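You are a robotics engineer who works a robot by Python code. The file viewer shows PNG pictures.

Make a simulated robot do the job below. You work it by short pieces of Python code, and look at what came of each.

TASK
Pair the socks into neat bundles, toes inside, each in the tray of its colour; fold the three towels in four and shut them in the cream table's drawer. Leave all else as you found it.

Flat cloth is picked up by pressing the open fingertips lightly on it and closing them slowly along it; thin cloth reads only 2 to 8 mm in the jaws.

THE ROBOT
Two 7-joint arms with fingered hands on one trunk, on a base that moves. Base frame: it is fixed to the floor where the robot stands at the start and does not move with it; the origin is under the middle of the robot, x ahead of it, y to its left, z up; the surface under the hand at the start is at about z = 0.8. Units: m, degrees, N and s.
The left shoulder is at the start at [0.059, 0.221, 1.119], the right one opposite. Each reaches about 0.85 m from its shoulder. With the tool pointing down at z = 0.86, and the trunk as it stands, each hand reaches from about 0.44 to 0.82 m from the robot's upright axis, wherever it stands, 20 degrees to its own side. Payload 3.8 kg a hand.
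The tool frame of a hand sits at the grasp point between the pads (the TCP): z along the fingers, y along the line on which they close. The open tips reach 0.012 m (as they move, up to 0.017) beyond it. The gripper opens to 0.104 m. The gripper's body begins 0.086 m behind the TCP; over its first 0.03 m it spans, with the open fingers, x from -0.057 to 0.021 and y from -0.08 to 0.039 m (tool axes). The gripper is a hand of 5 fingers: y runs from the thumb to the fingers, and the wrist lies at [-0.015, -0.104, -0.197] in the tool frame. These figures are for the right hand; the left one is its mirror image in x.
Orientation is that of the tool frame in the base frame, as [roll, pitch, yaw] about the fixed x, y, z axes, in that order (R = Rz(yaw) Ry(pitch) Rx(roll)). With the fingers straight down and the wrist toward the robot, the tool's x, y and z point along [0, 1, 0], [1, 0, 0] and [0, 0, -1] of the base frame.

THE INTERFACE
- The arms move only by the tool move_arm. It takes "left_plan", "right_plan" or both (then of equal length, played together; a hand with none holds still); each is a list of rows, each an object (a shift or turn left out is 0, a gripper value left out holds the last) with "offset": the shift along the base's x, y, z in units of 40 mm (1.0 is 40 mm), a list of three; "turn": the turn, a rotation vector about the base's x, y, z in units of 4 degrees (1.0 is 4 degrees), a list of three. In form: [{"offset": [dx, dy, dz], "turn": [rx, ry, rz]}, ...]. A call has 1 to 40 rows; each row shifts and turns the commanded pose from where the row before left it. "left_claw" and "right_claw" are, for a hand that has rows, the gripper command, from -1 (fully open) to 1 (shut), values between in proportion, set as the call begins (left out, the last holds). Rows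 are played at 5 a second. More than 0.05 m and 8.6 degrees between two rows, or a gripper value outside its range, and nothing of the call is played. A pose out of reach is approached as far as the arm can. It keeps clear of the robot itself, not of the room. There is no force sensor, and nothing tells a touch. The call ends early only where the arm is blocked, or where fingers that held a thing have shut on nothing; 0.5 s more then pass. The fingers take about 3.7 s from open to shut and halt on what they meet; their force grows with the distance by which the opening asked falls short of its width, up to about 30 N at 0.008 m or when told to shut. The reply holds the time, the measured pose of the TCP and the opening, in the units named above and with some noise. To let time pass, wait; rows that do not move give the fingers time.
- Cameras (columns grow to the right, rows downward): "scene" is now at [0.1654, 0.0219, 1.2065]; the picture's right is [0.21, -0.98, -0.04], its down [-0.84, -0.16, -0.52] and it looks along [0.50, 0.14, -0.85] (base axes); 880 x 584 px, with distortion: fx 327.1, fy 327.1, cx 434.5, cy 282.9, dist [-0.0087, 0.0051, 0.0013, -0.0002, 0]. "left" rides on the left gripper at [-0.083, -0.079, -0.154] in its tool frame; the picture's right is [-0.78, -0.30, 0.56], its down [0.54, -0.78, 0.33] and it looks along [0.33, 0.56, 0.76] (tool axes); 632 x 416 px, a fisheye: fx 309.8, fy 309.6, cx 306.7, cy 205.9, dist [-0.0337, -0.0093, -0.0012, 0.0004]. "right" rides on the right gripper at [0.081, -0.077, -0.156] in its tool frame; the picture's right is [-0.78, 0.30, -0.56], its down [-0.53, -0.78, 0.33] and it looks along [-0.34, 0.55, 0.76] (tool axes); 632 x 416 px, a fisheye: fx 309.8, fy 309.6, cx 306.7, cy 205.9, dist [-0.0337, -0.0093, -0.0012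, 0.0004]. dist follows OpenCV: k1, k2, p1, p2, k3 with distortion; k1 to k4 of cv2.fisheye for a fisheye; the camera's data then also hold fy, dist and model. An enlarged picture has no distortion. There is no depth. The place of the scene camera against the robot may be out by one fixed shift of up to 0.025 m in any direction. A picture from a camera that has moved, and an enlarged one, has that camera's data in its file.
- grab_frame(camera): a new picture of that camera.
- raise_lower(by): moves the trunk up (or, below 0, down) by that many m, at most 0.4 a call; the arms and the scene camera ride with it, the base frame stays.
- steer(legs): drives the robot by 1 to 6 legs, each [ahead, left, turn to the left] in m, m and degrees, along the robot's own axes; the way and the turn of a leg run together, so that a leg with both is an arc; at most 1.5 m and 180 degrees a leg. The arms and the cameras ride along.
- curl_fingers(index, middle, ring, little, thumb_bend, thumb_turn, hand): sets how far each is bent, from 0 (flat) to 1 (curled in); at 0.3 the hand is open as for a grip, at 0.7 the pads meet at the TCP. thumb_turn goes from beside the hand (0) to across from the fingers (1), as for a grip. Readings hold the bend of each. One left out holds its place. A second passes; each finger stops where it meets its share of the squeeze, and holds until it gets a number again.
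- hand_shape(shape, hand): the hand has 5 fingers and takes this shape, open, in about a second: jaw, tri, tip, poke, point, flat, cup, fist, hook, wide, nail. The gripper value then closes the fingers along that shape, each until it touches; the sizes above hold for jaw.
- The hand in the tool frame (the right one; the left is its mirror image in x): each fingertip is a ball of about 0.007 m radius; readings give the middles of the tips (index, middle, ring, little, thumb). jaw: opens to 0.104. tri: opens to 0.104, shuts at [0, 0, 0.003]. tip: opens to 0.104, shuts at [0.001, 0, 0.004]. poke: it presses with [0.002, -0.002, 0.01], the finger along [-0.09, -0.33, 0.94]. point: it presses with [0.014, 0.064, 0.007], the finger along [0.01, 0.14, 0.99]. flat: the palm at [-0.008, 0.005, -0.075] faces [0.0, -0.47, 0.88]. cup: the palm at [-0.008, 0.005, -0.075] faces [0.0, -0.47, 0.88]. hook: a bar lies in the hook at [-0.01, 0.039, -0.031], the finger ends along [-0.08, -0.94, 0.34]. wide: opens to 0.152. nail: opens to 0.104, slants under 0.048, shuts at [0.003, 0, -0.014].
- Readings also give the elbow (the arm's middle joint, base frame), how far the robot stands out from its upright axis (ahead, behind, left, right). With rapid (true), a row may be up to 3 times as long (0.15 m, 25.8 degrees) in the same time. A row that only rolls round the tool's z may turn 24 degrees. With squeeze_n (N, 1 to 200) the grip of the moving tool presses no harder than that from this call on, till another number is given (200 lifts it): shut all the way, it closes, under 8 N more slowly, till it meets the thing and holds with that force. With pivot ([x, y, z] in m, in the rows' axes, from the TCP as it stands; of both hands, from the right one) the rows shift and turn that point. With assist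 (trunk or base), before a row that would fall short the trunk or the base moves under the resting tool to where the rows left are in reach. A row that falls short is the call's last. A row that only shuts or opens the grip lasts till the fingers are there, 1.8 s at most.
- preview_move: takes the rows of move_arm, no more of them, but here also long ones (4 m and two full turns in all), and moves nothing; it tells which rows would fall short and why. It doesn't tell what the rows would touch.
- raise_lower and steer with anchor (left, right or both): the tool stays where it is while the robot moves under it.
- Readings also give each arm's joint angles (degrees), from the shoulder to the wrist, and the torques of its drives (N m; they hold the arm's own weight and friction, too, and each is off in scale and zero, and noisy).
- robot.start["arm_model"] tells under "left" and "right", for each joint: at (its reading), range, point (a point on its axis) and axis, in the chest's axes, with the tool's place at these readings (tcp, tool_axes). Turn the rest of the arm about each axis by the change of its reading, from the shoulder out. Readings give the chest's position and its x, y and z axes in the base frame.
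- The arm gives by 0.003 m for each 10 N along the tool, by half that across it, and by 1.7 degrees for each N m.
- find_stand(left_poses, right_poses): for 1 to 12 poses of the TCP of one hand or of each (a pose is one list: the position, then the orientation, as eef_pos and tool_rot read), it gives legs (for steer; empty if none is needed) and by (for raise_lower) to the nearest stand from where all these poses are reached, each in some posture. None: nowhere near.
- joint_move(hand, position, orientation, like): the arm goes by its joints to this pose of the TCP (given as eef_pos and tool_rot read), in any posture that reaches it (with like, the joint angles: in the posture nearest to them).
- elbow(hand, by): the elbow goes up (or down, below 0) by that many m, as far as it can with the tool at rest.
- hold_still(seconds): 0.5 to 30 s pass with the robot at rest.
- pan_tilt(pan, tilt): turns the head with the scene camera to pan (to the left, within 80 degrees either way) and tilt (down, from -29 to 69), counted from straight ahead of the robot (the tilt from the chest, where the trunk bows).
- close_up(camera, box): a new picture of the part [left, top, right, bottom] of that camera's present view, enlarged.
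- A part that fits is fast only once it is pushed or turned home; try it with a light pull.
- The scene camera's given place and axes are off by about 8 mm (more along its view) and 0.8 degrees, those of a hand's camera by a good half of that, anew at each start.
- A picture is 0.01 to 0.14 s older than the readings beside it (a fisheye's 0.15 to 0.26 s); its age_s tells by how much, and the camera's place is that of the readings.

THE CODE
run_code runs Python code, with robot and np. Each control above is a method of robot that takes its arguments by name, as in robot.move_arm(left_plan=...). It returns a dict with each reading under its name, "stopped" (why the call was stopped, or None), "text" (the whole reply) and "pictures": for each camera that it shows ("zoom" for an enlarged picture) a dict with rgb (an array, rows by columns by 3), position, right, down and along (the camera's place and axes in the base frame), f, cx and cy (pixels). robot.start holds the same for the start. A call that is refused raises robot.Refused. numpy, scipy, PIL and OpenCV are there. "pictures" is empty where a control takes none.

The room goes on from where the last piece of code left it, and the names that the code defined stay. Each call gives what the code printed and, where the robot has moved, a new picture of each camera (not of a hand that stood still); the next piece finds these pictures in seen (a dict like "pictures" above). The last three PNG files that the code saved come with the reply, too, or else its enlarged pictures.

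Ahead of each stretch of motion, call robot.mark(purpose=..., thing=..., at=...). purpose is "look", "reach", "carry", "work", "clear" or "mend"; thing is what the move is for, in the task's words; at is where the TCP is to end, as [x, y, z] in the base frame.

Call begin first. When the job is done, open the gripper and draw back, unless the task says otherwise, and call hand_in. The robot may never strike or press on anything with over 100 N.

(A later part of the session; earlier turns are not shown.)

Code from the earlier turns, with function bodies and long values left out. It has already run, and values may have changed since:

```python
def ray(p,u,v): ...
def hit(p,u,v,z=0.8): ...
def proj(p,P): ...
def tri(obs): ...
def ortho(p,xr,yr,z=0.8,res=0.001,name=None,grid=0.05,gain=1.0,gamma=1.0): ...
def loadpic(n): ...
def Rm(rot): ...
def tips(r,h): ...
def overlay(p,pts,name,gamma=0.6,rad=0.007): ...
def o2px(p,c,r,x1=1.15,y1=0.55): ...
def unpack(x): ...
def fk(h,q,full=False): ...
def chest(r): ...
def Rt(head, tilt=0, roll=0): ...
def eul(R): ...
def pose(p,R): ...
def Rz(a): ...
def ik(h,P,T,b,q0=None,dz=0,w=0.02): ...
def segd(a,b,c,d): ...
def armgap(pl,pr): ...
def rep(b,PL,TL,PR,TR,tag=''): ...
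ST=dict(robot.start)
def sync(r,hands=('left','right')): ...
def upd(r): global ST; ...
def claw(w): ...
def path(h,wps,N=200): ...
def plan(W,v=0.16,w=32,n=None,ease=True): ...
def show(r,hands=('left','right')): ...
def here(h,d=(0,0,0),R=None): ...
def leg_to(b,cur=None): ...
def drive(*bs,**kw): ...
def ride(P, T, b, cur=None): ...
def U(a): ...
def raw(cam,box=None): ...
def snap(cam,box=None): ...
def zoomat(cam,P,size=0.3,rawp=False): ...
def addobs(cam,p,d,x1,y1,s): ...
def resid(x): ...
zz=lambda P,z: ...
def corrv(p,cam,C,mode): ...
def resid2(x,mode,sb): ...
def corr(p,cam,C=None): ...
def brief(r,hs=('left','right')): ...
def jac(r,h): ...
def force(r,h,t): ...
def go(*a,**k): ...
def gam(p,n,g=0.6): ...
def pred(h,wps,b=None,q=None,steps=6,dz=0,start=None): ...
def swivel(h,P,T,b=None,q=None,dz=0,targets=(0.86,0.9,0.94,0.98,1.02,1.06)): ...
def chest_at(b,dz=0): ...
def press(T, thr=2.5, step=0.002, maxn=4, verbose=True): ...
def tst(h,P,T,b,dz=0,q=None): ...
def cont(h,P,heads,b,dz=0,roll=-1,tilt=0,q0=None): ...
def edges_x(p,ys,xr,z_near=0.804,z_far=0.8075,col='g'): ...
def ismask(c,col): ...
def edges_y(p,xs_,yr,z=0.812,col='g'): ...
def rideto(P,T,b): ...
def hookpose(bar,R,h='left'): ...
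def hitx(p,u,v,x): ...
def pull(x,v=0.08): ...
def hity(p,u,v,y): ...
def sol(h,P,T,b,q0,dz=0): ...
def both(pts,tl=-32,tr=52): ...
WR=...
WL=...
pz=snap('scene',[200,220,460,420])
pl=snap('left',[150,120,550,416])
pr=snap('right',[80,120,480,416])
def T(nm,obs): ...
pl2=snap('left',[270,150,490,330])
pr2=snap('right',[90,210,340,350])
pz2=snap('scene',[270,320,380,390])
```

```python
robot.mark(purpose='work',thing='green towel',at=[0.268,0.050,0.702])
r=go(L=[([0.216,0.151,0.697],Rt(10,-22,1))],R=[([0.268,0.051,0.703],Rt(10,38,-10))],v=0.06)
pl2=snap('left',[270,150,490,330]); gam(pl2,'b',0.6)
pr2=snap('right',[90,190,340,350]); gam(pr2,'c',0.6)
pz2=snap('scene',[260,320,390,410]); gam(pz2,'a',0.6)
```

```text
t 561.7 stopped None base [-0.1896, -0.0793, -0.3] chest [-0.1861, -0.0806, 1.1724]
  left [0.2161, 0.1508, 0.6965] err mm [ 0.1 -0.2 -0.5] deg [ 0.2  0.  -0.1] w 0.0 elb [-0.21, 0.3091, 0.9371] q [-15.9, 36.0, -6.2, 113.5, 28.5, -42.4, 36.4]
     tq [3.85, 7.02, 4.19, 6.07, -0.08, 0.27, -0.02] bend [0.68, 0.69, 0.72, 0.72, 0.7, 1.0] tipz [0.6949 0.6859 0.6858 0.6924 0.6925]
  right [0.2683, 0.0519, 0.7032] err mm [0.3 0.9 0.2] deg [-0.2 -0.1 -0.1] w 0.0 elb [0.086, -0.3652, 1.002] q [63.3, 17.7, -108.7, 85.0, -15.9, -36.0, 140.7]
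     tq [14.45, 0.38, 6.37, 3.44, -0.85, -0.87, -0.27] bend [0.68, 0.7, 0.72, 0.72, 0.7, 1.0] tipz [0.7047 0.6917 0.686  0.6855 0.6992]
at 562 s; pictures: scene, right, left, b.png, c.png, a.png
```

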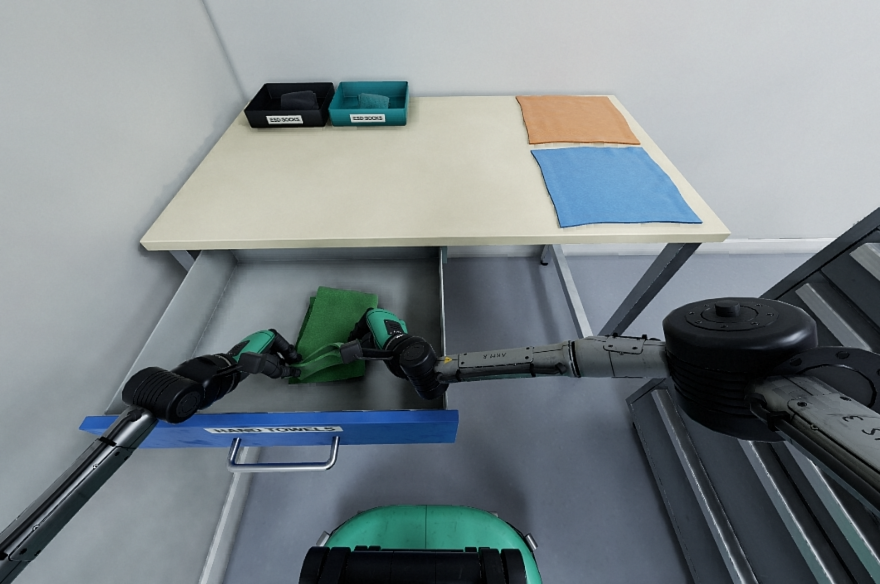

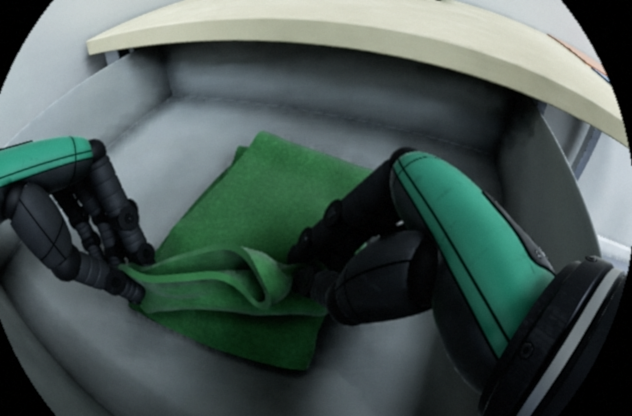

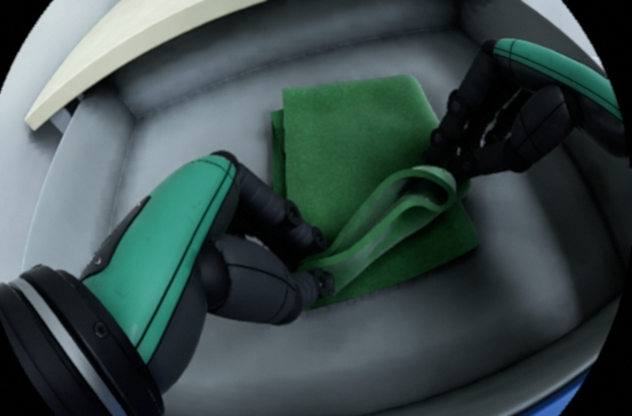

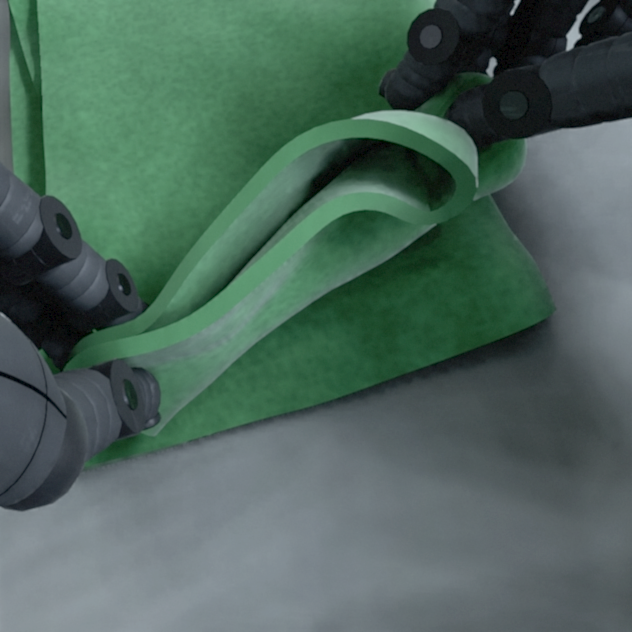

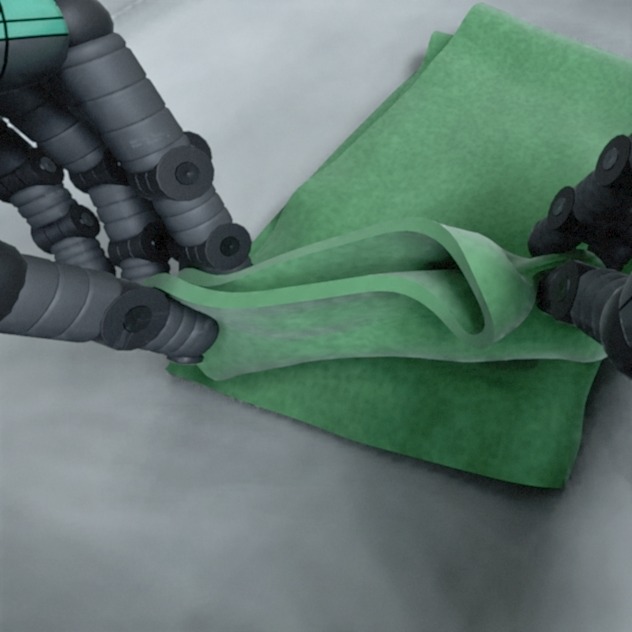

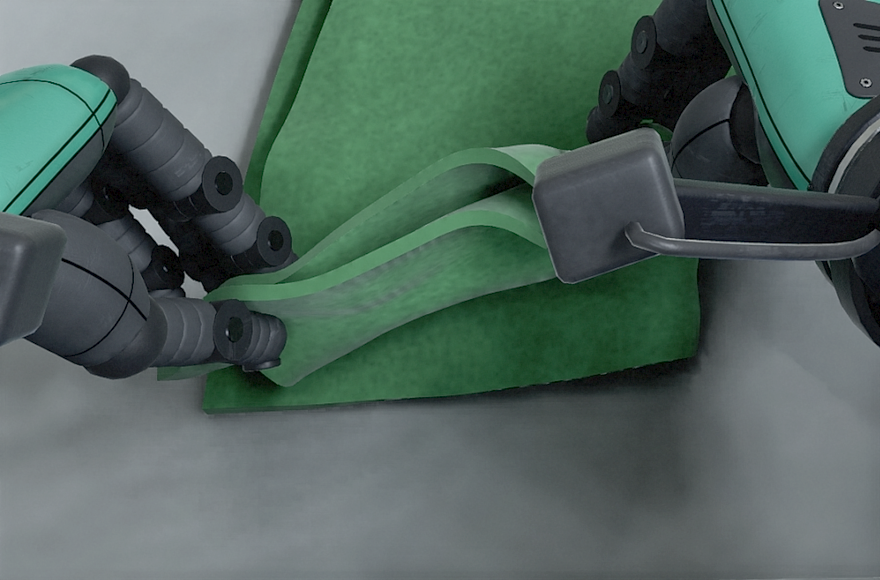

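```python
robot.mark(purpose='clear',thing='green towel',at=[0.26,0.0,0.79])
r=go(L=[([0.212,0.154,0.703],Rt(10,-22,3))],R=[([0.260,0.046,0.707],Rt(10,38,-8))],lw=0.03,rw=0.03,n=5,quiet=True)
r=go(L=[([0.212,0.172,0.735],Rt(10,-22,3)),([0.23,0.20,0.80],Rt(8,-22,0))],R=[([0.256,0.025,0.735],Rt(10,38,-8)),([0.26,-0.005,0.80],Rt(8,36,-5))],v=0.10)
pl2=snap('left',[230,150,530,416]); gam(pl2,'b',0.6)
pr2=snap('right',[90,150,400,416]); gam(pr2,'c',0.6)
pz2=snap('scene',[250,270,420,410]); gam(pz2,'a',0.6)
```

```text
t 565.2 stopped None base [-0.1896, -0.0793, -0.3] chest [-0.186, -0.0807, 1.1721]
  left [0.2298, 0.1996, 0.7995] err mm [-0.2 -0.4 -0.5] deg [0.3 0.2 0.2] w 0.0313 elb [-0.201, 0.3651, 0.9871] q [-19.4, 49.4, 7.8, 123.4, 45.3, -50.0, 36.6]
     tq [4.57, 8.59, 5.77, 5.98, 0.22, 0.63, 0.12] bend [0.59, 0.58, 0.59, 0.58, 0.58, 1.0] tipz [0.7979 0.7924 0.7891 0.7952 0.7974]
  right [0.2611, -0.0049, 0.8007] err mm [1.1 0.1 0.7] deg [-0.   0.2 -0.1] w 0.031 elb [0.105, -0.4319, 1.093] q [82.9, 31.4, -114.3, 108.7, 5.4, -39.1, 132.2]
     tq [14.74, -0.39, 7.21, 3.53, -0.81, -0.01, -0.19] bend [0.58, 0.58, 0.58, 0.59, 0.58, 1.0] tipz [0.8021 0.7921 0.7861 0.7866 0.7973]
at 565 s; pictures: scene, right, left, b.png, c.png, a.png
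```

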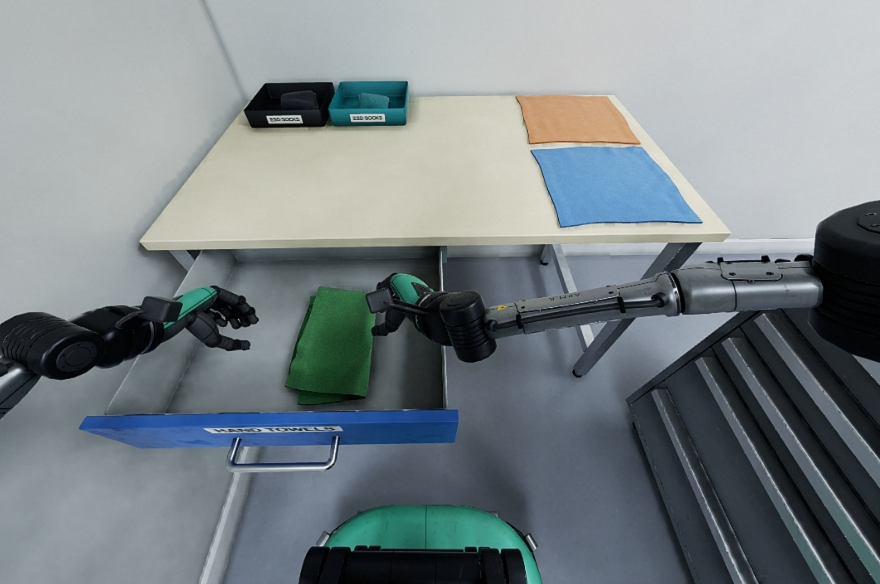

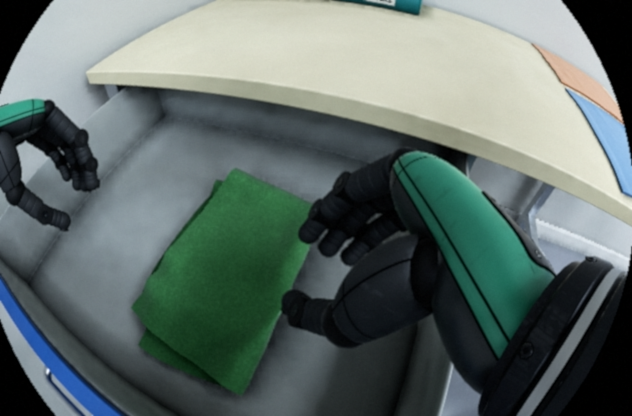

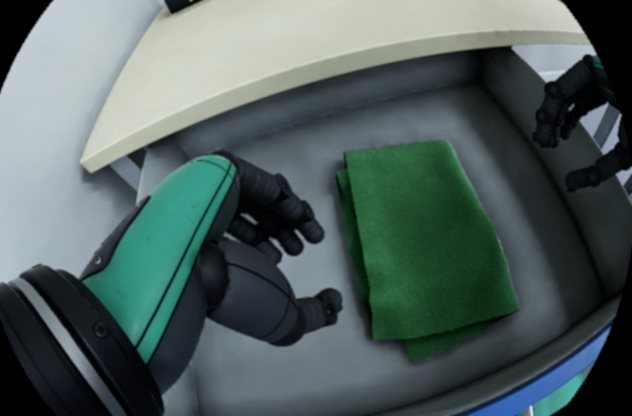

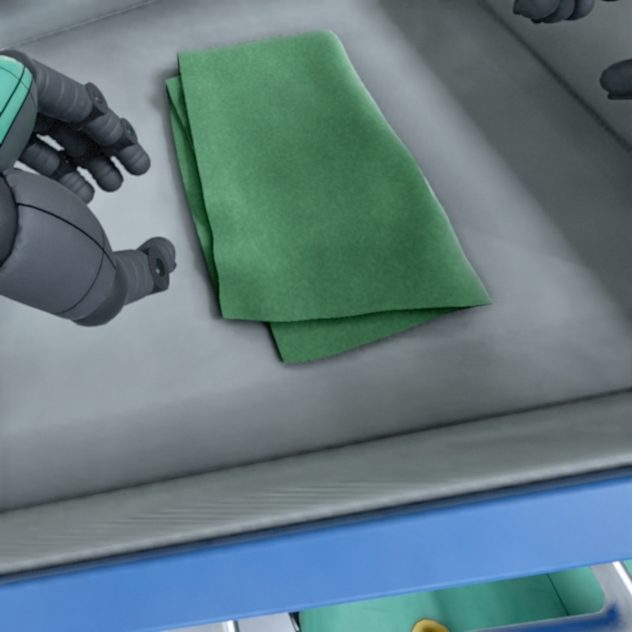

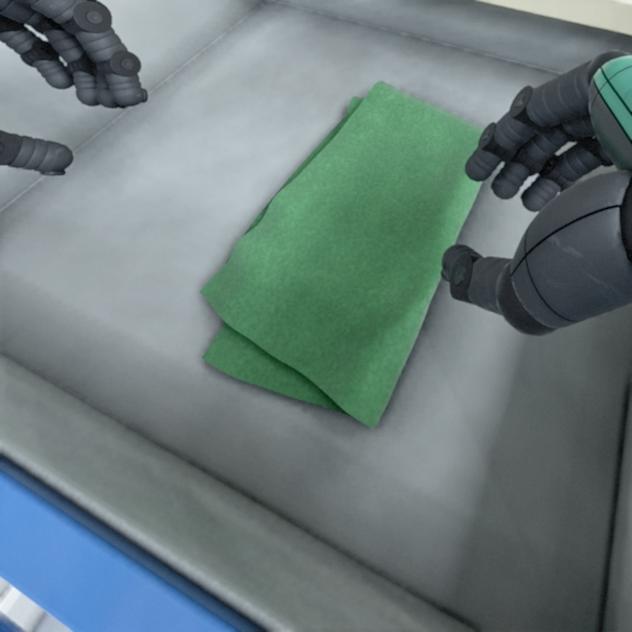

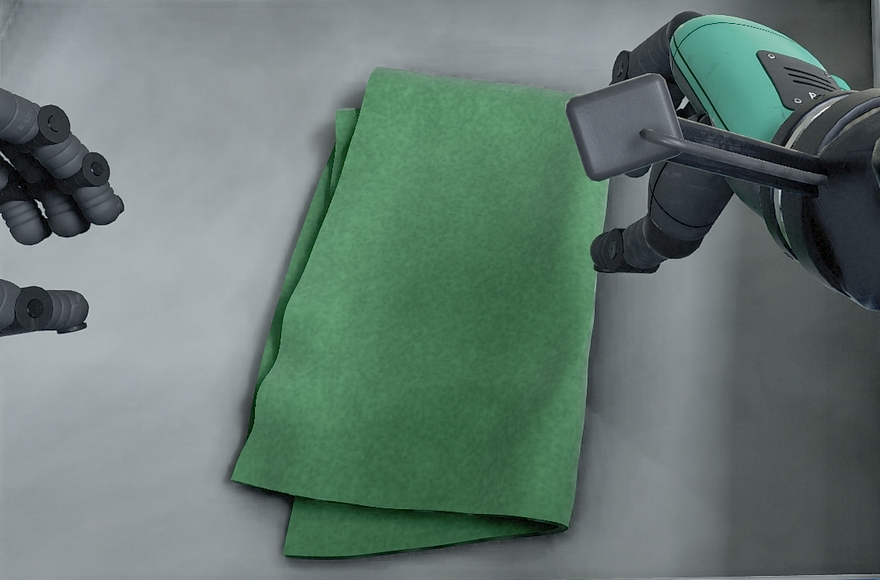

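```python
T('top hem corner',[(pz2,232,480),(pl2,222,318),(pr2,201,292)])
T('low hem corner',[(pz2,284,555),(pl2,284,362),(pr2,203,358)])
T('spine corner',[(pz2,569,527),(pl2,491,303),(pr2,374,428)])
T('fold hem',[(pz2,375,68),(pl2,179,52),(pr2,379,82)])
T('fold hem2',[(pz2,337,109),(pl2,166,80),(pr2,353,98)])
print(hit(pl2,332,32,0.675))
_=ortho(pz2,(0.12,0.46),(-0.05,0.28),z=0.672,res=0.0005,name='a.png',gamma=0.6)
_=ortho(pl2,(0.12,0.46),(-0.05,0.28),z=0.672,res=0.0005,name='b.png',gamma=0.6)
pq=snap('scene',[275,370,385,412]); gam(pq,'c',0.5)
```

```text
top hem corner [0.193 0.177 0.67 ] [0.7 0.5 0.2]
low hem corner [0.161 0.147 0.665] [0.4 0.4 0.5]
spine corner [0.171 0.022 0.671] [0.7 0.1 0.7]
fold hem [0.407 0.154 0.693] [3.  2.1 1.4]
fold hem2 [0.386 0.171 0.685] [2.8 1.5 1.4]
[0.3941 0.0211 0.675 ]
at 565 s; pictures: a.png, b.png, c.png
```

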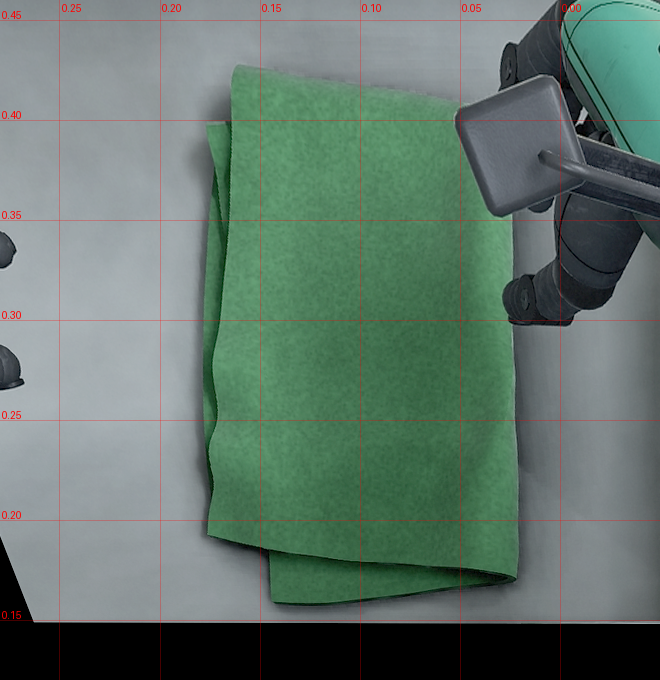

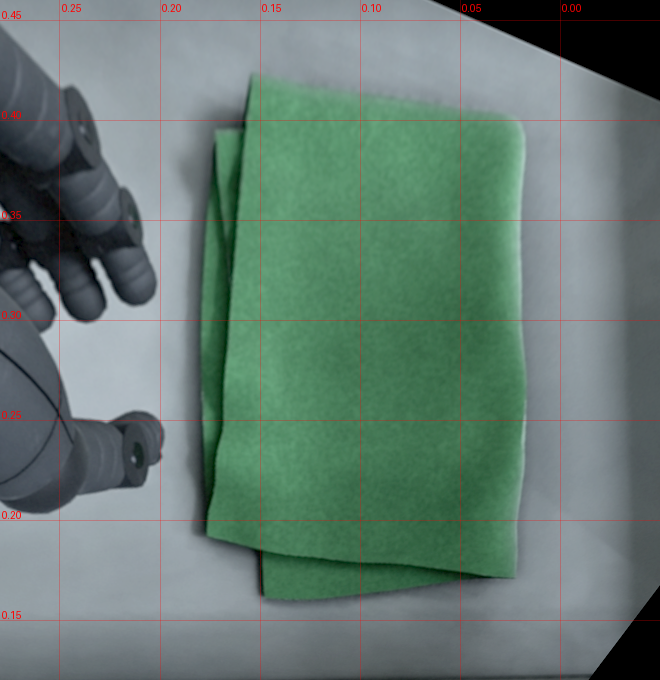

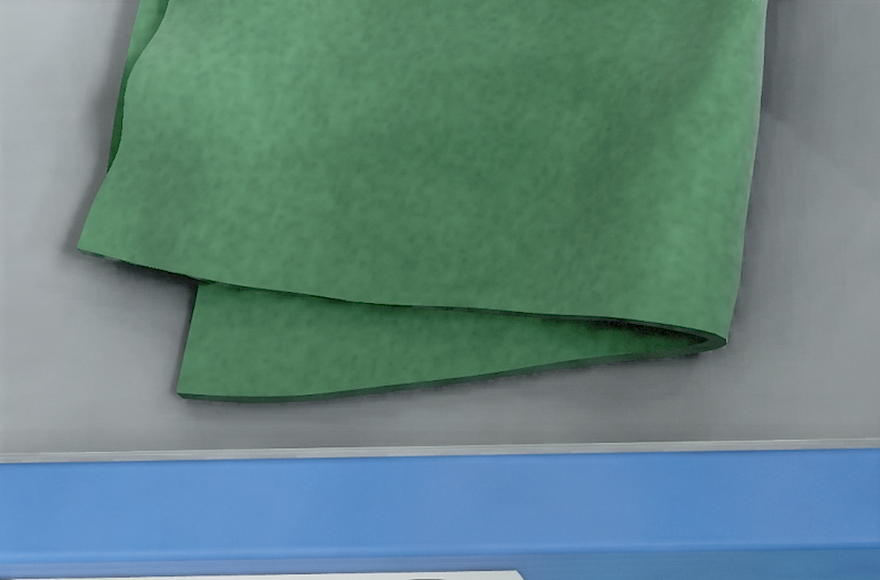

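```python
WR=[([0.29,-0.008,0.74],Rt(3,14,-1)),([0.297,-0.005,0.672],Rt(3,8,-1)),([0.297,0.10,0.672],Rt(3,9,-1)),([0.297,0.215,0.672],Rt(3,10,-1))]
q=pred('right',WR)
print(ST.keys())
print({k:ST[k] for k in ST if 'stand' in k or 'ahead' in k})
```

```text
right [ 0.29  -0.008  0.74 ] err 0.0 q [  87.   14. -121.   93.   28.  -51.  117.] elbow [ 0.136 -0.347  1.105] minz 1.097
right [ 0.297 -0.005  0.672] err 0.0 q [  80.    5. -124.   78.   28.  -49.  115.] elbow [ 0.128 -0.304  1.067] minz 1.067
right [0.297 0.1   0.672] err 0.0 q [  74.  -13. -121.   56.   35.  -48.  108.] elbow [ 0.103 -0.211  1.044] minz 1.044
right [0.297 0.215 0.672] err 45.8 q [ 53. -20. -90.  43.   9. -46.  91.] elbow [ 0.045 -0.175  0.986] minz 0.986
dict_keys(['stopped', 'text', 't', 'left_eef_pos', 'left_tool_rot', 'left_gripper_width', 'left_shape', 'left_bend', 'left_fingertips', 'left_joint angles', 'left_joint torques', 'left_elbow', 'right_eef_pos', 'right_tool_rot', 'right_gripper_width', 'right_shape', 'right_bend', 'right_fingertips', 'right_joint angles', 'right_joint torques', 'right_elbow', "left joints allow a turn about the tool's z of", "right joints allow a turn about the tool's z of", 'trunk travel left (down, up)', 'robot x, y, heading', 'stands out', 'chest position', 'chest axes', 'head pan, tilt', 'pictures'])
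{'stands out': [0.51, 0.36, 0.52, 0.42]}
at 565 s; pictures: none, as the robot has not moved
```

```python
RLp=Rt(-15,-10,-1)
WL=[([0.26,0.10,0.79],Rt(-3,-16,-1)),([0.292,-0.015,0.75],RLp),([0.295,-0.022,0.672],RLp)]
WR=[([0.28,-0.13,0.86],Rt(4,25,-3)),([0.29,-0.27,0.92],Rt(0,8,-1)),([0.29,-0.29,0.93],Rt(0,0,-1))]
q=pred('left',WL+[([0.295,0.197,0.672],RLp)]);pred('right',WR)
r=go(L=WL,R=WR,dry=True)
```

```text
left [0.26 0.1  0.79] err 0.0 q [  3.  42. -15. 121.  32. -59.  35.] elbow [-0.133  0.328  0.942] minz 0.942
left [ 0.292 -0.015  0.75 ] err 0.0 q [ 19.  26. -34. 106.  21. -62.  28.] elbow [-0.065  0.252  0.908] minz 0.908
left [ 0.295 -0.022  0.672] err 0.0 q [ 18.  22. -37.  92.  17. -49.  26.] elbow [-0.07   0.233  0.899] minz 0.899
left [0.295 0.197 0.672] err 0.0 q [ 13.  49. -29.  90.  57. -36.   2.] elbow [-0.098  0.351  0.969] minz 0.908
right [ 0.28 -0.13  0.86] err 0.0 q [ 105.   48. -125.  121.   27.  -39.  115.] elbow [ 0.066 -0.503  1.182] minz 1.108
right [ 0.29 -0.27  0.92] err 0.0 q [ 130.   62. -137.  126.   53.  -46.   82.] elbow [-0.008 -0.551  1.234] minz 1.197
right [ 0.29 -0.29  0.93] err 0.0 q [ 133.   60. -138.  127.   55.  -53.   79.] elbow [-0.006 -0.547  1.246] minz 1.236
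14 rows; every row is in reach
left fingertips at the last pose, as now bent (base frame): [[0.315, -0.034, 0.669], [0.319, -0.018, 0.666], [0.323, -0.002, 0.667], [0.33, 0.015, 0.676], [0.273, -0.017, 0.668]]
right fingertips at the last pose, as now bent (base frame): [[0.313, -0.283, 0.927], [0.313, -0.3, 0.927], [0.314, -0.316, 0.931], [0.315, -0.332, 0.943], [0.268, -0.289, 0.927]]
at 565 s; pictures: scene
```

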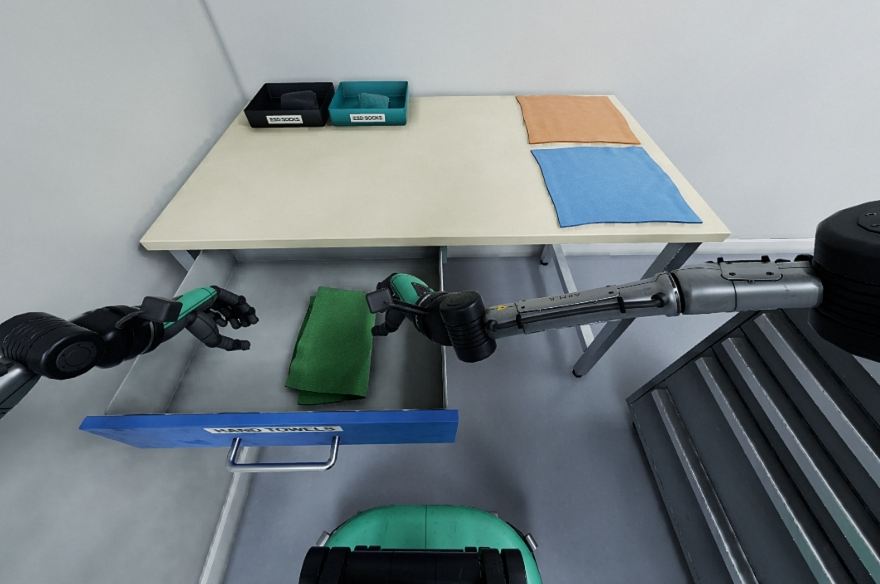

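```python
WL[-1]=([0.295,-0.022,0.670],RLp)
robot.mark(purpose='reach',thing='green towel',at=[0.295,-0.022,0.670])
r=go(L=WL,R=WR,lw=0.10,rw=0.05,v=0.17)
pz=snap('scene',[250,260,460,410]); gam(pz,'a',0.6)
pl=snap('left',[130,130,450,416]); gam(pl,'b',0.6)
```

```text
t 568.3 stopped None base [-0.1896, -0.0793, -0.3] chest [-0.1861, -0.0809, 1.1722]
  left [0.2947, -0.022, 0.6695] err mm [-0.3  0.  -0.5] deg [0.2 0.1 0.2] w 0.0955 elb [-0.068, 0.2349, 0.9008] q [18.2, 22.5, -38.3, 92.2, 17.2, -49.2, 27.7]
     tq [9.14, 1.02, 3.32, 7.61, -0.05, 0.68, 0.13] bend [0.32, 0.31, 0.31, 0.32, 0.34, 0.98] tipz [0.6679 0.6637 0.6647 0.6806 0.6666]
  right [0.2907, -0.2898, 0.9305] err mm [0.7 0.2 0.5] deg [ 0.1 -0.1 -0. ] w 0.0496 elb [-0.0109, -0.559, 1.2091] q [119.8, 65.9, -122.5, 126.8, 53.0, -58.9, 73.2]
     tq [12.45, -3.1, 7.65, 0.82, -0.73, 0.11, -0.14] bend [0.51, 0.51, 0.51, 0.51, 0.51, 1.0] tipz [0.927  0.9278 0.9315 0.9425 0.9267]
at 568 s; pictures: scene, right, left, a.png, b.png
```

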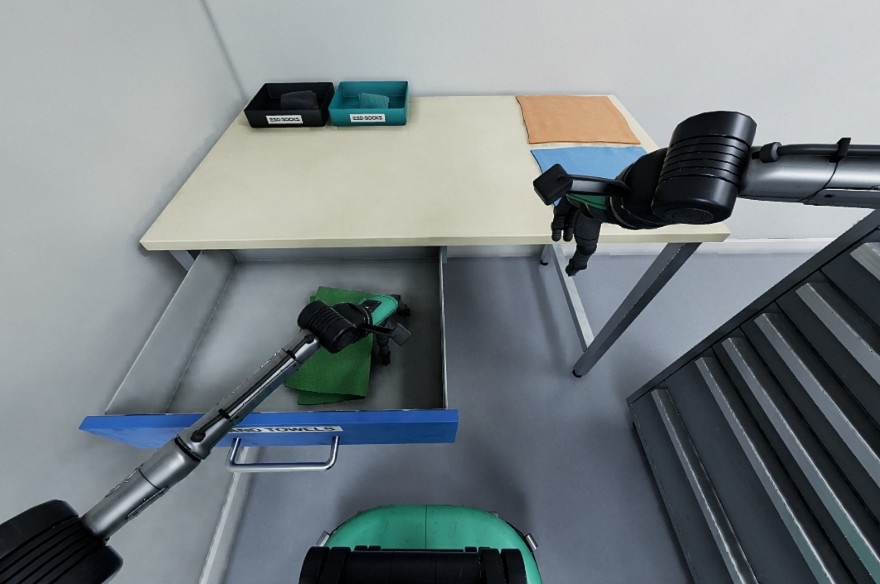

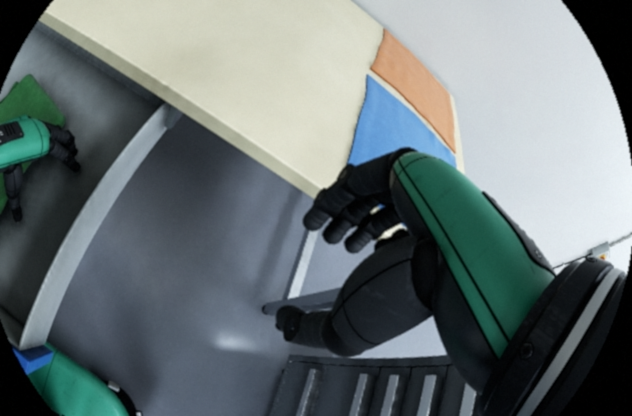

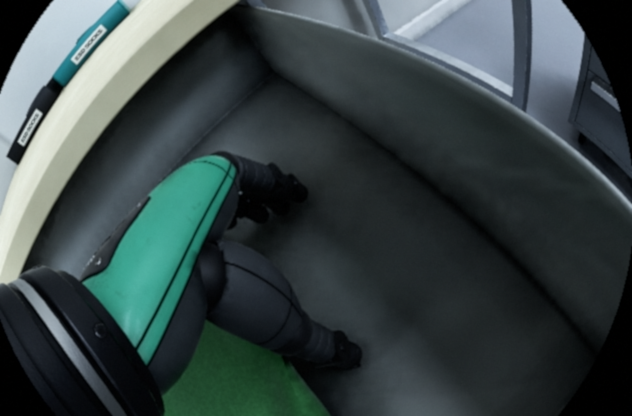

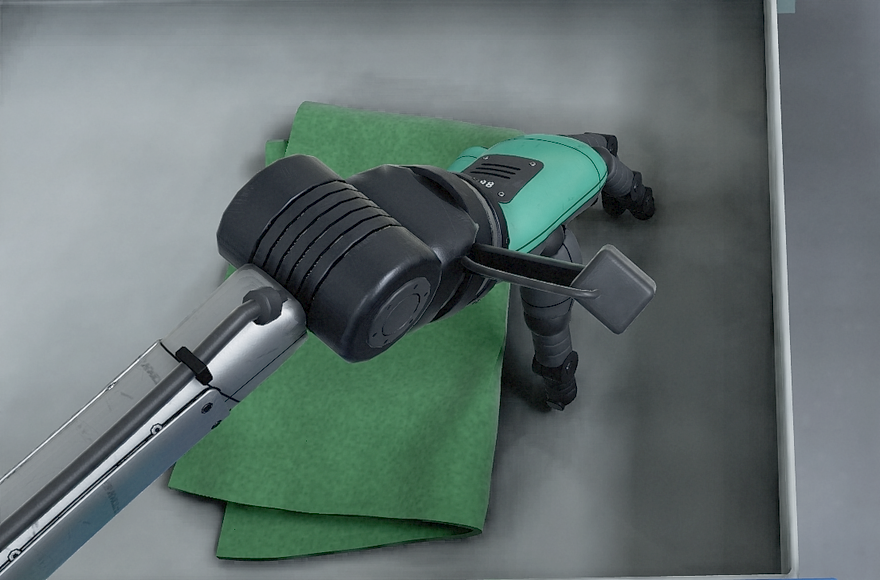

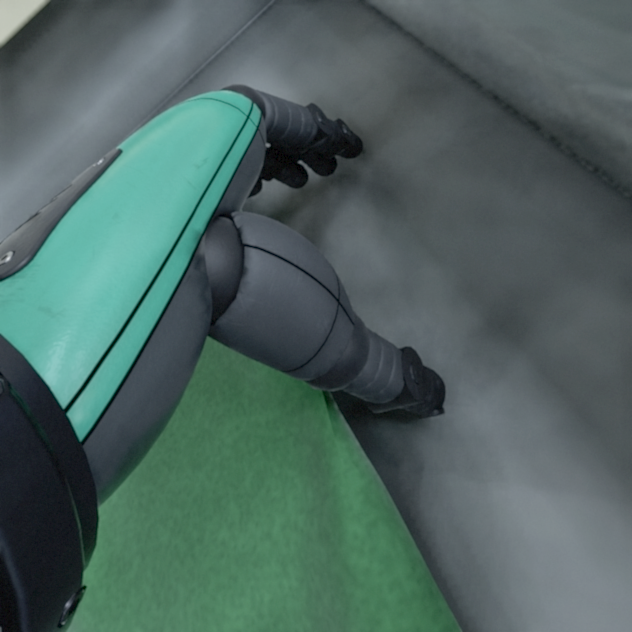

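```python
robot.mark(purpose='carry',thing='green towel',at=[0.297,0.197,0.669])
r=go(L=[([0.297,0.085,0.669],RLp)],v=0.07)
pz=snap('scene',[190,250,420,415]); gam(pz,'a',0.6)
pl=snap('left',[130,130,450,416]); gam(pl,'b',0.6)
pr=snap('right',[0,40,140,280]); gam(pr,'c',0.6)
```

```text
t 570.7 stopped None base [-0.1896, -0.0793, -0.3] chest [-0.186, -0.0808, 1.1721]
  left [0.2965, 0.0848, 0.6691] err mm [-0.5 -0.2  0.1] deg [0.2 0.  0.2] w 0.0955 elb [-0.084, 0.3009, 0.9301] q [15.4, 36.6, -33.3, 94.0, 33.5, -42.8, 18.9]
     tq [8.77, 4.99, 4.77, 6.61, 0.06, 0.67, 0.13] bend [0.32, 0.31, 0.31, 0.32, 0.34, 0.97] tipz [0.6676 0.6634 0.6665 0.6803 0.6661]
at 571 s; pictures: scene, left, a.png, b.png, c.png
```

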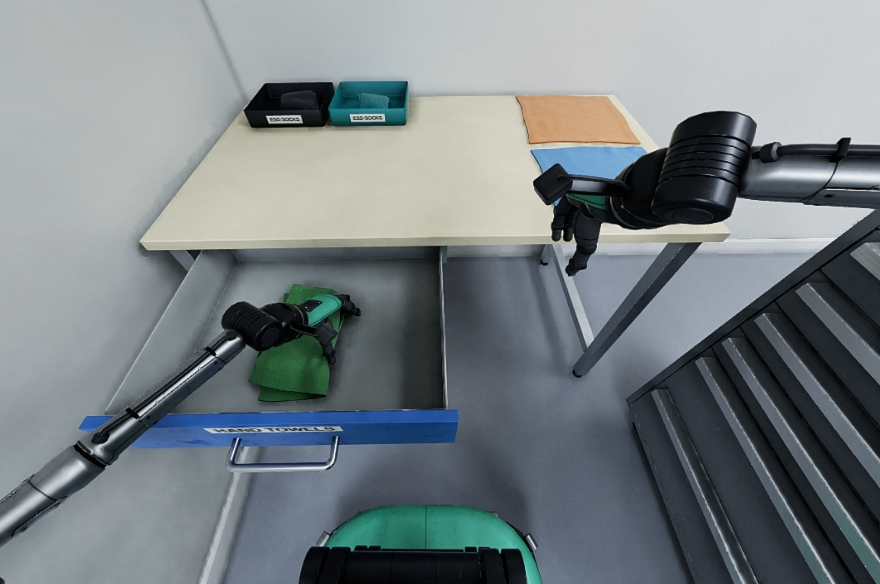

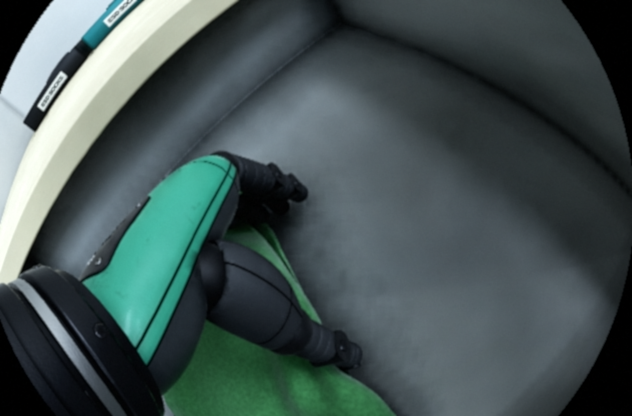

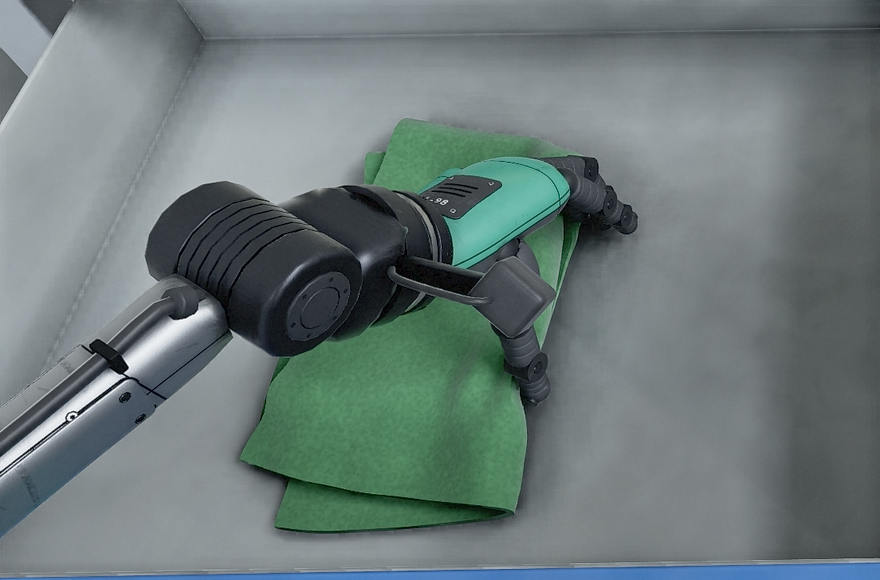

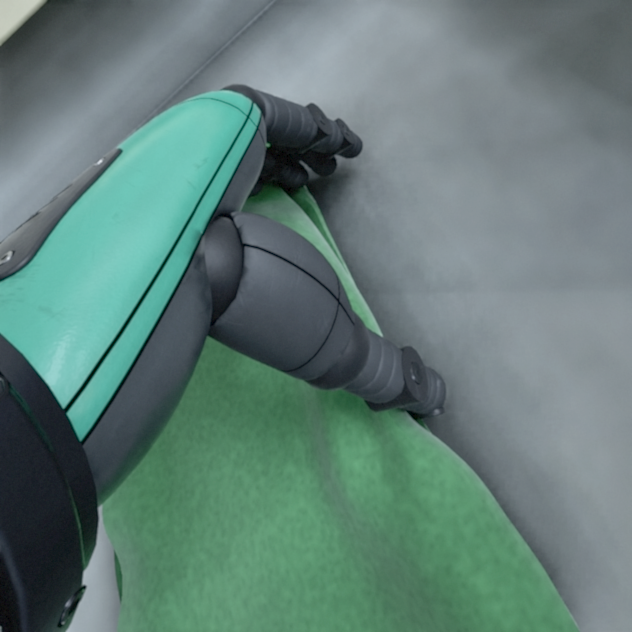

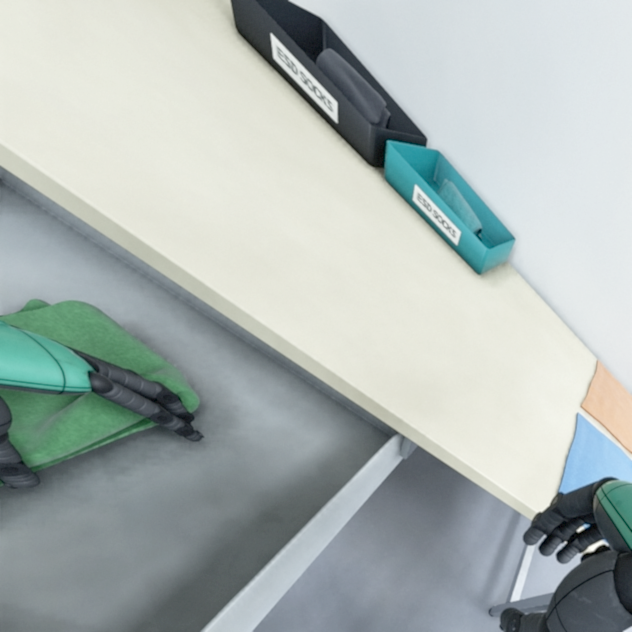

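```python
for nm,u,v in [('hem',241,458),('inner',275,527),('spine',514,514),('foldhem',403,120)]: print(nm,np.round(hit(pz,u,v,0.67),3))
r=go(L=[([0.303,0.145,0.668],Rt(-10,-10,-1)),([0.305,0.208,0.668],Rt(-9,-10,-1))],v=0.07)
pz=snap('scene',[130,250,380,415]); gam(pz,'a',0.6)
pl=snap('left',[130,130,450,416]); gam(pl,'b',0.6)
```

```text
hem [0.204 0.249 0.67 ]
inner [0.167 0.218 0.67 ]
spine [0.174 0.096 0.67 ]
foldhem [0.436 0.223 0.67 ]
t 573.3 stopped None base [-0.1896, -0.0793, -0.3] chest [-0.186, -0.0807, 1.1721]
  left [0.3046, 0.2075, 0.6685] err mm [-0.4 -0.5  0.5] deg [ 0.1 -0.1 -0.1] w 0.0955 elb [-0.096, 0.348, 0.9671] q [13.2, 48.1, -28.2, 88.5, 50.7, -35.3, 10.1]
     tq [8.5, 8.3, 5.86, 4.99, 0.12, 0.6, 0.08] bend [0.32, 0.31, 0.31, 0.32, 0.34, 0.97] tipz [0.6672 0.663  0.6661 0.6798 0.6653]
at 573 s; pictures: scene, left, a.png, b.png
```

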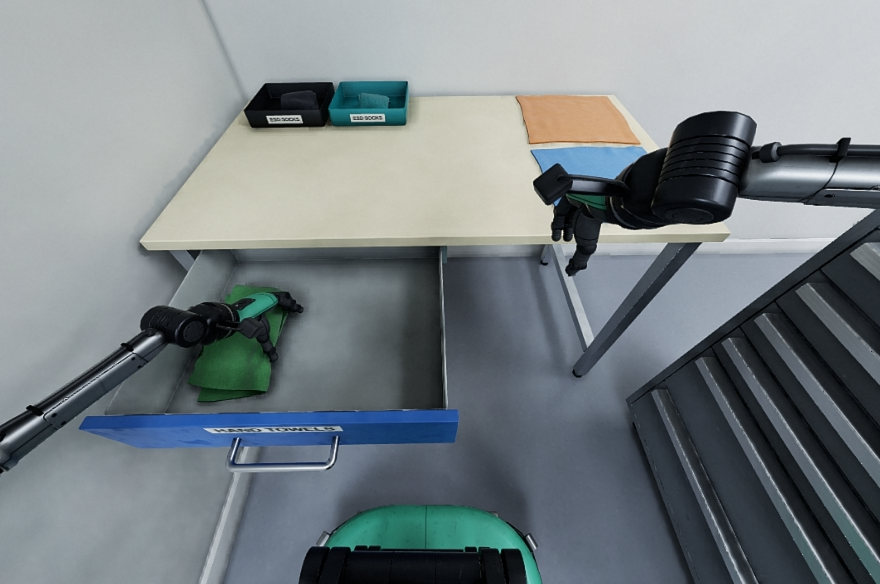

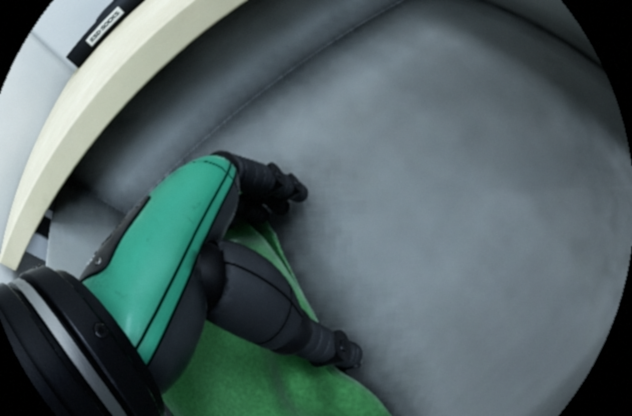

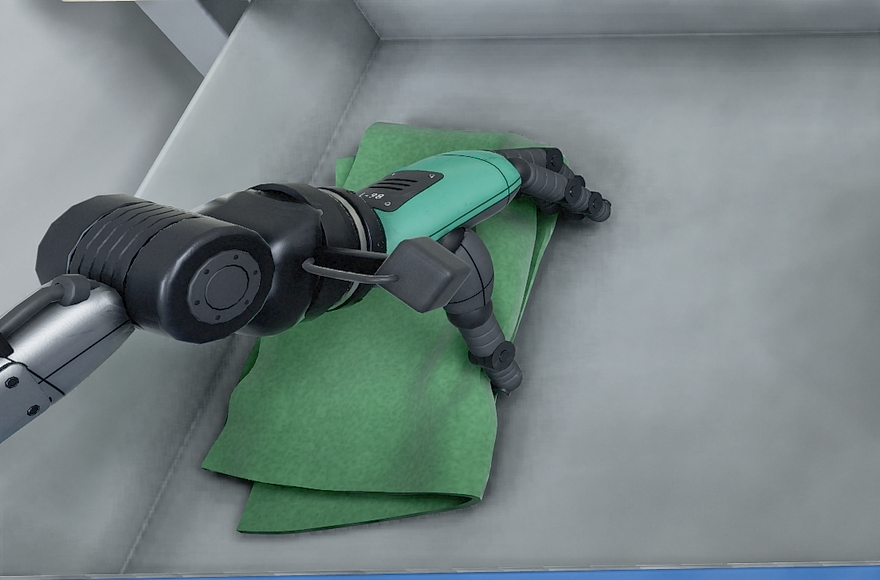

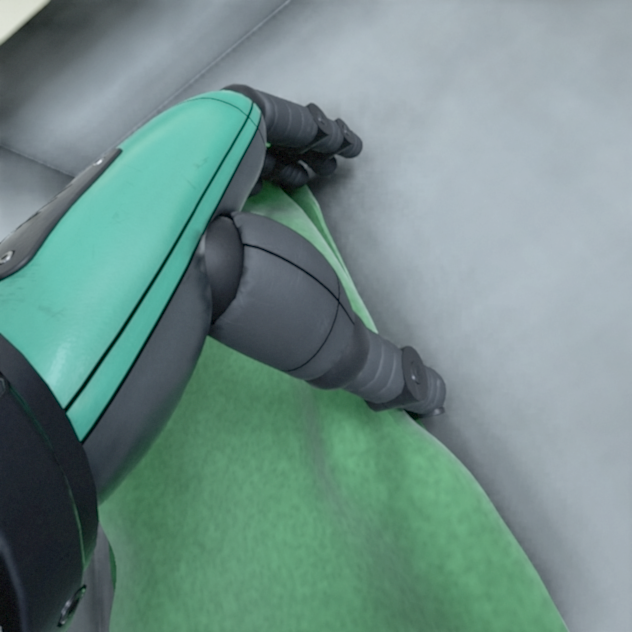

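```python
B1=(0.16,-0.42,0)
qL0=np.array(ST['left_joint angles']);qR0=np.array(ST['right_joint angles'])
for B in [(0.16,-0.42,0),(0.16,-0.40,-8)]:
    print(B)
    R0=Rt(0,0,-1)
    sL=(np.array([0.64,-0.395,0.93]),R0);sR=(np.array([0.64,-0.63,0.93]),R0)
    ql,e,_=sol('left',sL[0],R0,B,qL0);qr,e2,_=sol('right',sR[0],R0,B,qR0);print(e,e2)
    ql=pred('left',[([0.64,-0.395,0.81],R0),([0.62,-0.36,0.99],R0),([0.52,-0.30,0.97],R0),([0.67,-0.30,0.825],R0),([0.66,-0.33,0.92],Rt(-40,0,-1)),([0.645,-0.42,0.88],Rt(-90,0,-1)),([0.645,-0.42,0.813],Rt(-90,0,-1)),([0.645,-0.42,1.0],Rt(-90,0,-1))],b=B,q=ql,start=sL)
    qr=pred('right',[([0.64,-0.63,0.81],R0),([0.62,-0.595,0.99],R0),([0.52,-0.535,0.97],R0),([0.67,-0.535,0.825],R0),([0.60,-0.52,0.92],Rt(40,0,-1)),([0.53,-0.42,0.88],Rt(90,0,-1)),([0.53,-0.42,0.818],Rt(90,0,-1)),([0.53,-0.42,1.0],Rt(90,0,-1))],b=B,q=qr,start=sR)
print(robot.start['arm_model']['right'])
```

```text
(0.16, -0.42, 0)
3.7630818597864214e-10 2.4073337405378993e-12
left [ 0.64  -0.395  0.81 ] err 0.0 q [ 34.  20. -51. 109.   4. -86.  53.] elbow [ 0.347 -0.12   0.925] minz 0.925
left [ 0.62 -0.36  0.99] err 0.0 q [  50.   22.  -42.  125.   22. -112.   51.] elbow [ 0.41  -0.107  0.982] minz 0.930
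left [ 0.52 -0.3   0.97] err 27.4 q [  53.   43.  -47.  141.   40. -112.   67.] elbow [ 0.38  -0.017  1.023] minz 0.986
left [ 0.67  -0.3    0.825] err 10.4 q [ 43.  40. -54. 112.  21. -77.  56.] elbow [ 0.357 -0.03   0.985] minz 0.985
left [ 0.66 -0.33  0.92] err 0.0 q [ 54.  45. -49. 113.  56. -70.  14.] elbow [ 0.378 -0.009  1.03 ] minz 0.993
left [ 0.645 -0.42   0.88 ] err 0.0 q [ 59.  27. -55.  90.  82. -74. -42.] elbow [ 0.427 -0.087  1.017] minz 1.017
left [ 0.645 -0.42   0.813] err 0.0 q [ 54.  26. -57.  85.  79. -69. -48.] elbow [ 0.415 -0.093  0.995] minz 0.995
left [ 0.645 -0.42   1.   ] err 0.0 q [ 70.  26. -50.  93.  87. -85. -34.] elbow [ 0.454 -0.091  1.063] minz 1.005
right [ 0.64 -0.63  0.81] err 0.0 q [ 104.   60. -127.  119.   32.  -51.   88.] elbow [ 0.373 -0.882  1.17 ] minz 1.170
right [ 0.62  -0.595  0.99 ] err 0.0 q [ 125.   63. -116.  131.   62.  -68.   75.] elbow [ 0.347 -0.891  1.229] minz 1.180
right [ 0.52  -0.535  0.97 ] err 25.6 q [ 131.   48. -120.  141.   67.  -74.   96.] elbow [ 0.389 -0.842  1.276] minz 1.230
right [ 0.67  -0.535  0.825] err 8.8 q [ 109.   37. -129.  112.   41.  -54.   99.] elbow [ 0.448 -0.801  1.2  ] minz 1.200
right [ 0.6  -0.52  0.92] err 0.0 q [ 134.   49. -140.  127.   65.  -30.   50.] elbow [ 0.381 -0.851  1.273] minz 1.212
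right [ 0.53 -0.42  0.88] err 0.0 q [ 112.   39. -123.  118.  109.  -29.  -28.] elbow [ 0.442 -0.806  1.217] minz 1.217
right [ 0.53  -0.42   0.818] err 0.0 q [ 106.   35. -127.  113.  105.  -22.  -30.] elbow [ 0.455 -0.792  1.189] minz 1.189
right [ 0.53 -0.42  1.  ] err 0.0 q [ 123.   44. -113.  120.  121.  -42.  -28.] elbow [ 0.415 -0.824  1.259] minz 1.203
(0.16, -0.4, -8)
4.388637243687142e-10 1.5240964164044724e-10
left [ 0.64  -0.395  0.81 ] err 0.0 q [ 30.  25. -47. 113.   3. -89.  58.] elbow [ 0.373 -0.103  0.924] minz 0.924
left [ 0.62 -0.36  0.99] err 0.1 q [  55.   34.  -45.  129.   30. -112.   64.] elbow [ 0.453 -0.07   1.013] minz 0.929
left [ 0.52 -0.3   0.97] err 42.5 q [  64.   50.  -56.  141.   50. -112.   79.] elbow [ 0.441 -0.006  1.071] minz 1.017
left [ 0.67  -0.3    0.825] err 27.0 q [ 46.  51. -59. 118.  24. -77.  68.] elbow [0.4   0.002 1.019] minz 1.019
left [ 0.66 -0.33  0.92] err 0.0 q [ 57.  58. -54. 120.  58. -65.  24.] elbow [0.409 0.024 1.067] minz 1.029
left [ 0.645 -0.42   0.88 ] err 0.0 q [ 61.  39. -59.  97.  85. -68. -36.] elbow [ 0.459 -0.055  1.036] minz 1.036
left [ 0.645 -0.42   0.813] err 0.0 q [ 55.  37. -61.  92.  82. -62. -42.] elbow [ 0.448 -0.06   1.014] minz 1.014
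left [ 0.645 -0.42   1.   ] err 0.0 q [ 72.  38. -54. 100.  91. -79. -28.] elbow [ 0.482 -0.06   1.08 ] minz 1.025
right [ 0.64 -0.63  0.81] err 0.0 q [ 102.   51. -124.  112.   36.  -47.   83.] elbow [ 0.346 -0.863  1.168] minz 1.168
right [ 0.62  -0.595  0.99 ] err 0.0 q [ 123.   54. -114.  125.   64.  -63.   71.] elbow [ 0.318 -0.87   1.24 ] minz 1.182
right [ 0.52  -0.535  0.97 ] err 9.1 q [ 124.   48. -115.  141.   61.  -72.   91.] elbow [ 0.338 -0.852  1.255] minz 1.240
right [ 0.67  -0.535  0.825] err 0.0 q [ 103.   32. -122.  105.   43.  -52.   90.] elbow [ 0.412 -0.795  1.181] minz 1.181
right [ 0.6  -0.52  0.92] err 0.0 q [ 124.   45. -129.  121.   74.  -31.   37.] elbow [ 0.351 -0.843  1.252] minz 1.193
right [ 0.53 -0.42  0.88] err 0.0 q [ 104.   35. -113.  112.  110.  -36.  -35.] elbow [ 0.405 -0.804  1.187] minz 1.187
right [ 0.53  -0.42   0.818] err 0.0 q [  97.   32. -116.  107.  107.  -31.  -38.] elbow [ 0.413 -0.794  1.156] minz 1.156
right [ 0.53 -0.42  1.  ] err 0.0 q [ 114.   38. -104.  114.  121.  -48.  -32.] elbow [ 0.387 -0.814  1.235] minz 1.172
{'at': [52.64, 17.02, -32.01, 102.06, 17.52, -96.95, 34.27], 'range': [[-66.0, 170.0], [-23.0, 147.0], [-147.0, 147.0], [2.0, 144.0], [-164.0, 164.0], [-115.0, 115.0], [-172.0, 172.0]], 'point': [[0.0397, -0.1522, 0.0002], [0.0397, -0.2212, 0.0002], [0.1063, -0.2468, -0.0506], [0.2805, -0.2917, -0.1521], [0.3553, -0.2386, -0.093], [0.4589, -0.1144, 0.0605], [0.4994, -0.1142, 0.0233]], 'axis': [[0.0, -1.0, -0.0001], [-0.6067, 0.0001, -0.7949], [0.7601, -0.2927, -0.5801], [0.1243, -0.8109, 0.5719], [0.4649, 0.5567, 0.6884], [0.3824, -0.8276, 0.411], [0.7363, 0.0043, -0.6766]], 'slides': [False, False, False, False, False, False, False], 'tcp': [0.5973, -0.0984, -0.1145], 'tool_axes': [[-0.0017, 1.0, 0.0045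], [0.9835, 0.0009, 0.1809], [0.1809, 0.0047, -0.9835]]}
at 573 s; pictures: none, as the robot has not moved
```

```python
R0=Rt(0,0,-1)
robot.mark(purpose='clear',thing='green towel',at=[0.29,-0.054,0.93])
r=go(L=[([0.303,0.192,0.685],Rt(-9,-10,-1)),([0.30,0.13,0.79],Rt(-6,-7,-1)),([0.29,-0.054,0.93],R0)],lw=0.05,v=0.2)
pg=snap('scene',[150,260,340,415]); gam(pg,'a',0.6)
_=ortho(pg,(0.14,0.48),(0.15,0.42),z=0.672,res=0.0005,name='b.png',gamma=0.6)
```

```text
t 576.2 stopped None base [-0.1896, -0.0793, -0.3] chest [-0.1859, -0.0808, 1.1718]
  left [0.2901, -0.0545, 0.9299] err mm [ 0.1 -0.5 -0.1] deg [ 0.4 -0.2  0.1] w 0.0502 elb [0.0461, 0.2059, 0.9551] q [44.7, 17.3, -46.0, 117.0, 11.6, -104.1, 50.2]
     tq [11.48, -0.93, 4.47, 5.5, -0.34, 0.48, 0.06] bend [0.51, 0.51, 0.51, 0.51, 0.5, 1.0] tipz [0.9263 0.9279 0.9311 0.9432 0.9261]
at 576 s; pictures: scene, left, a.png, b.png
```

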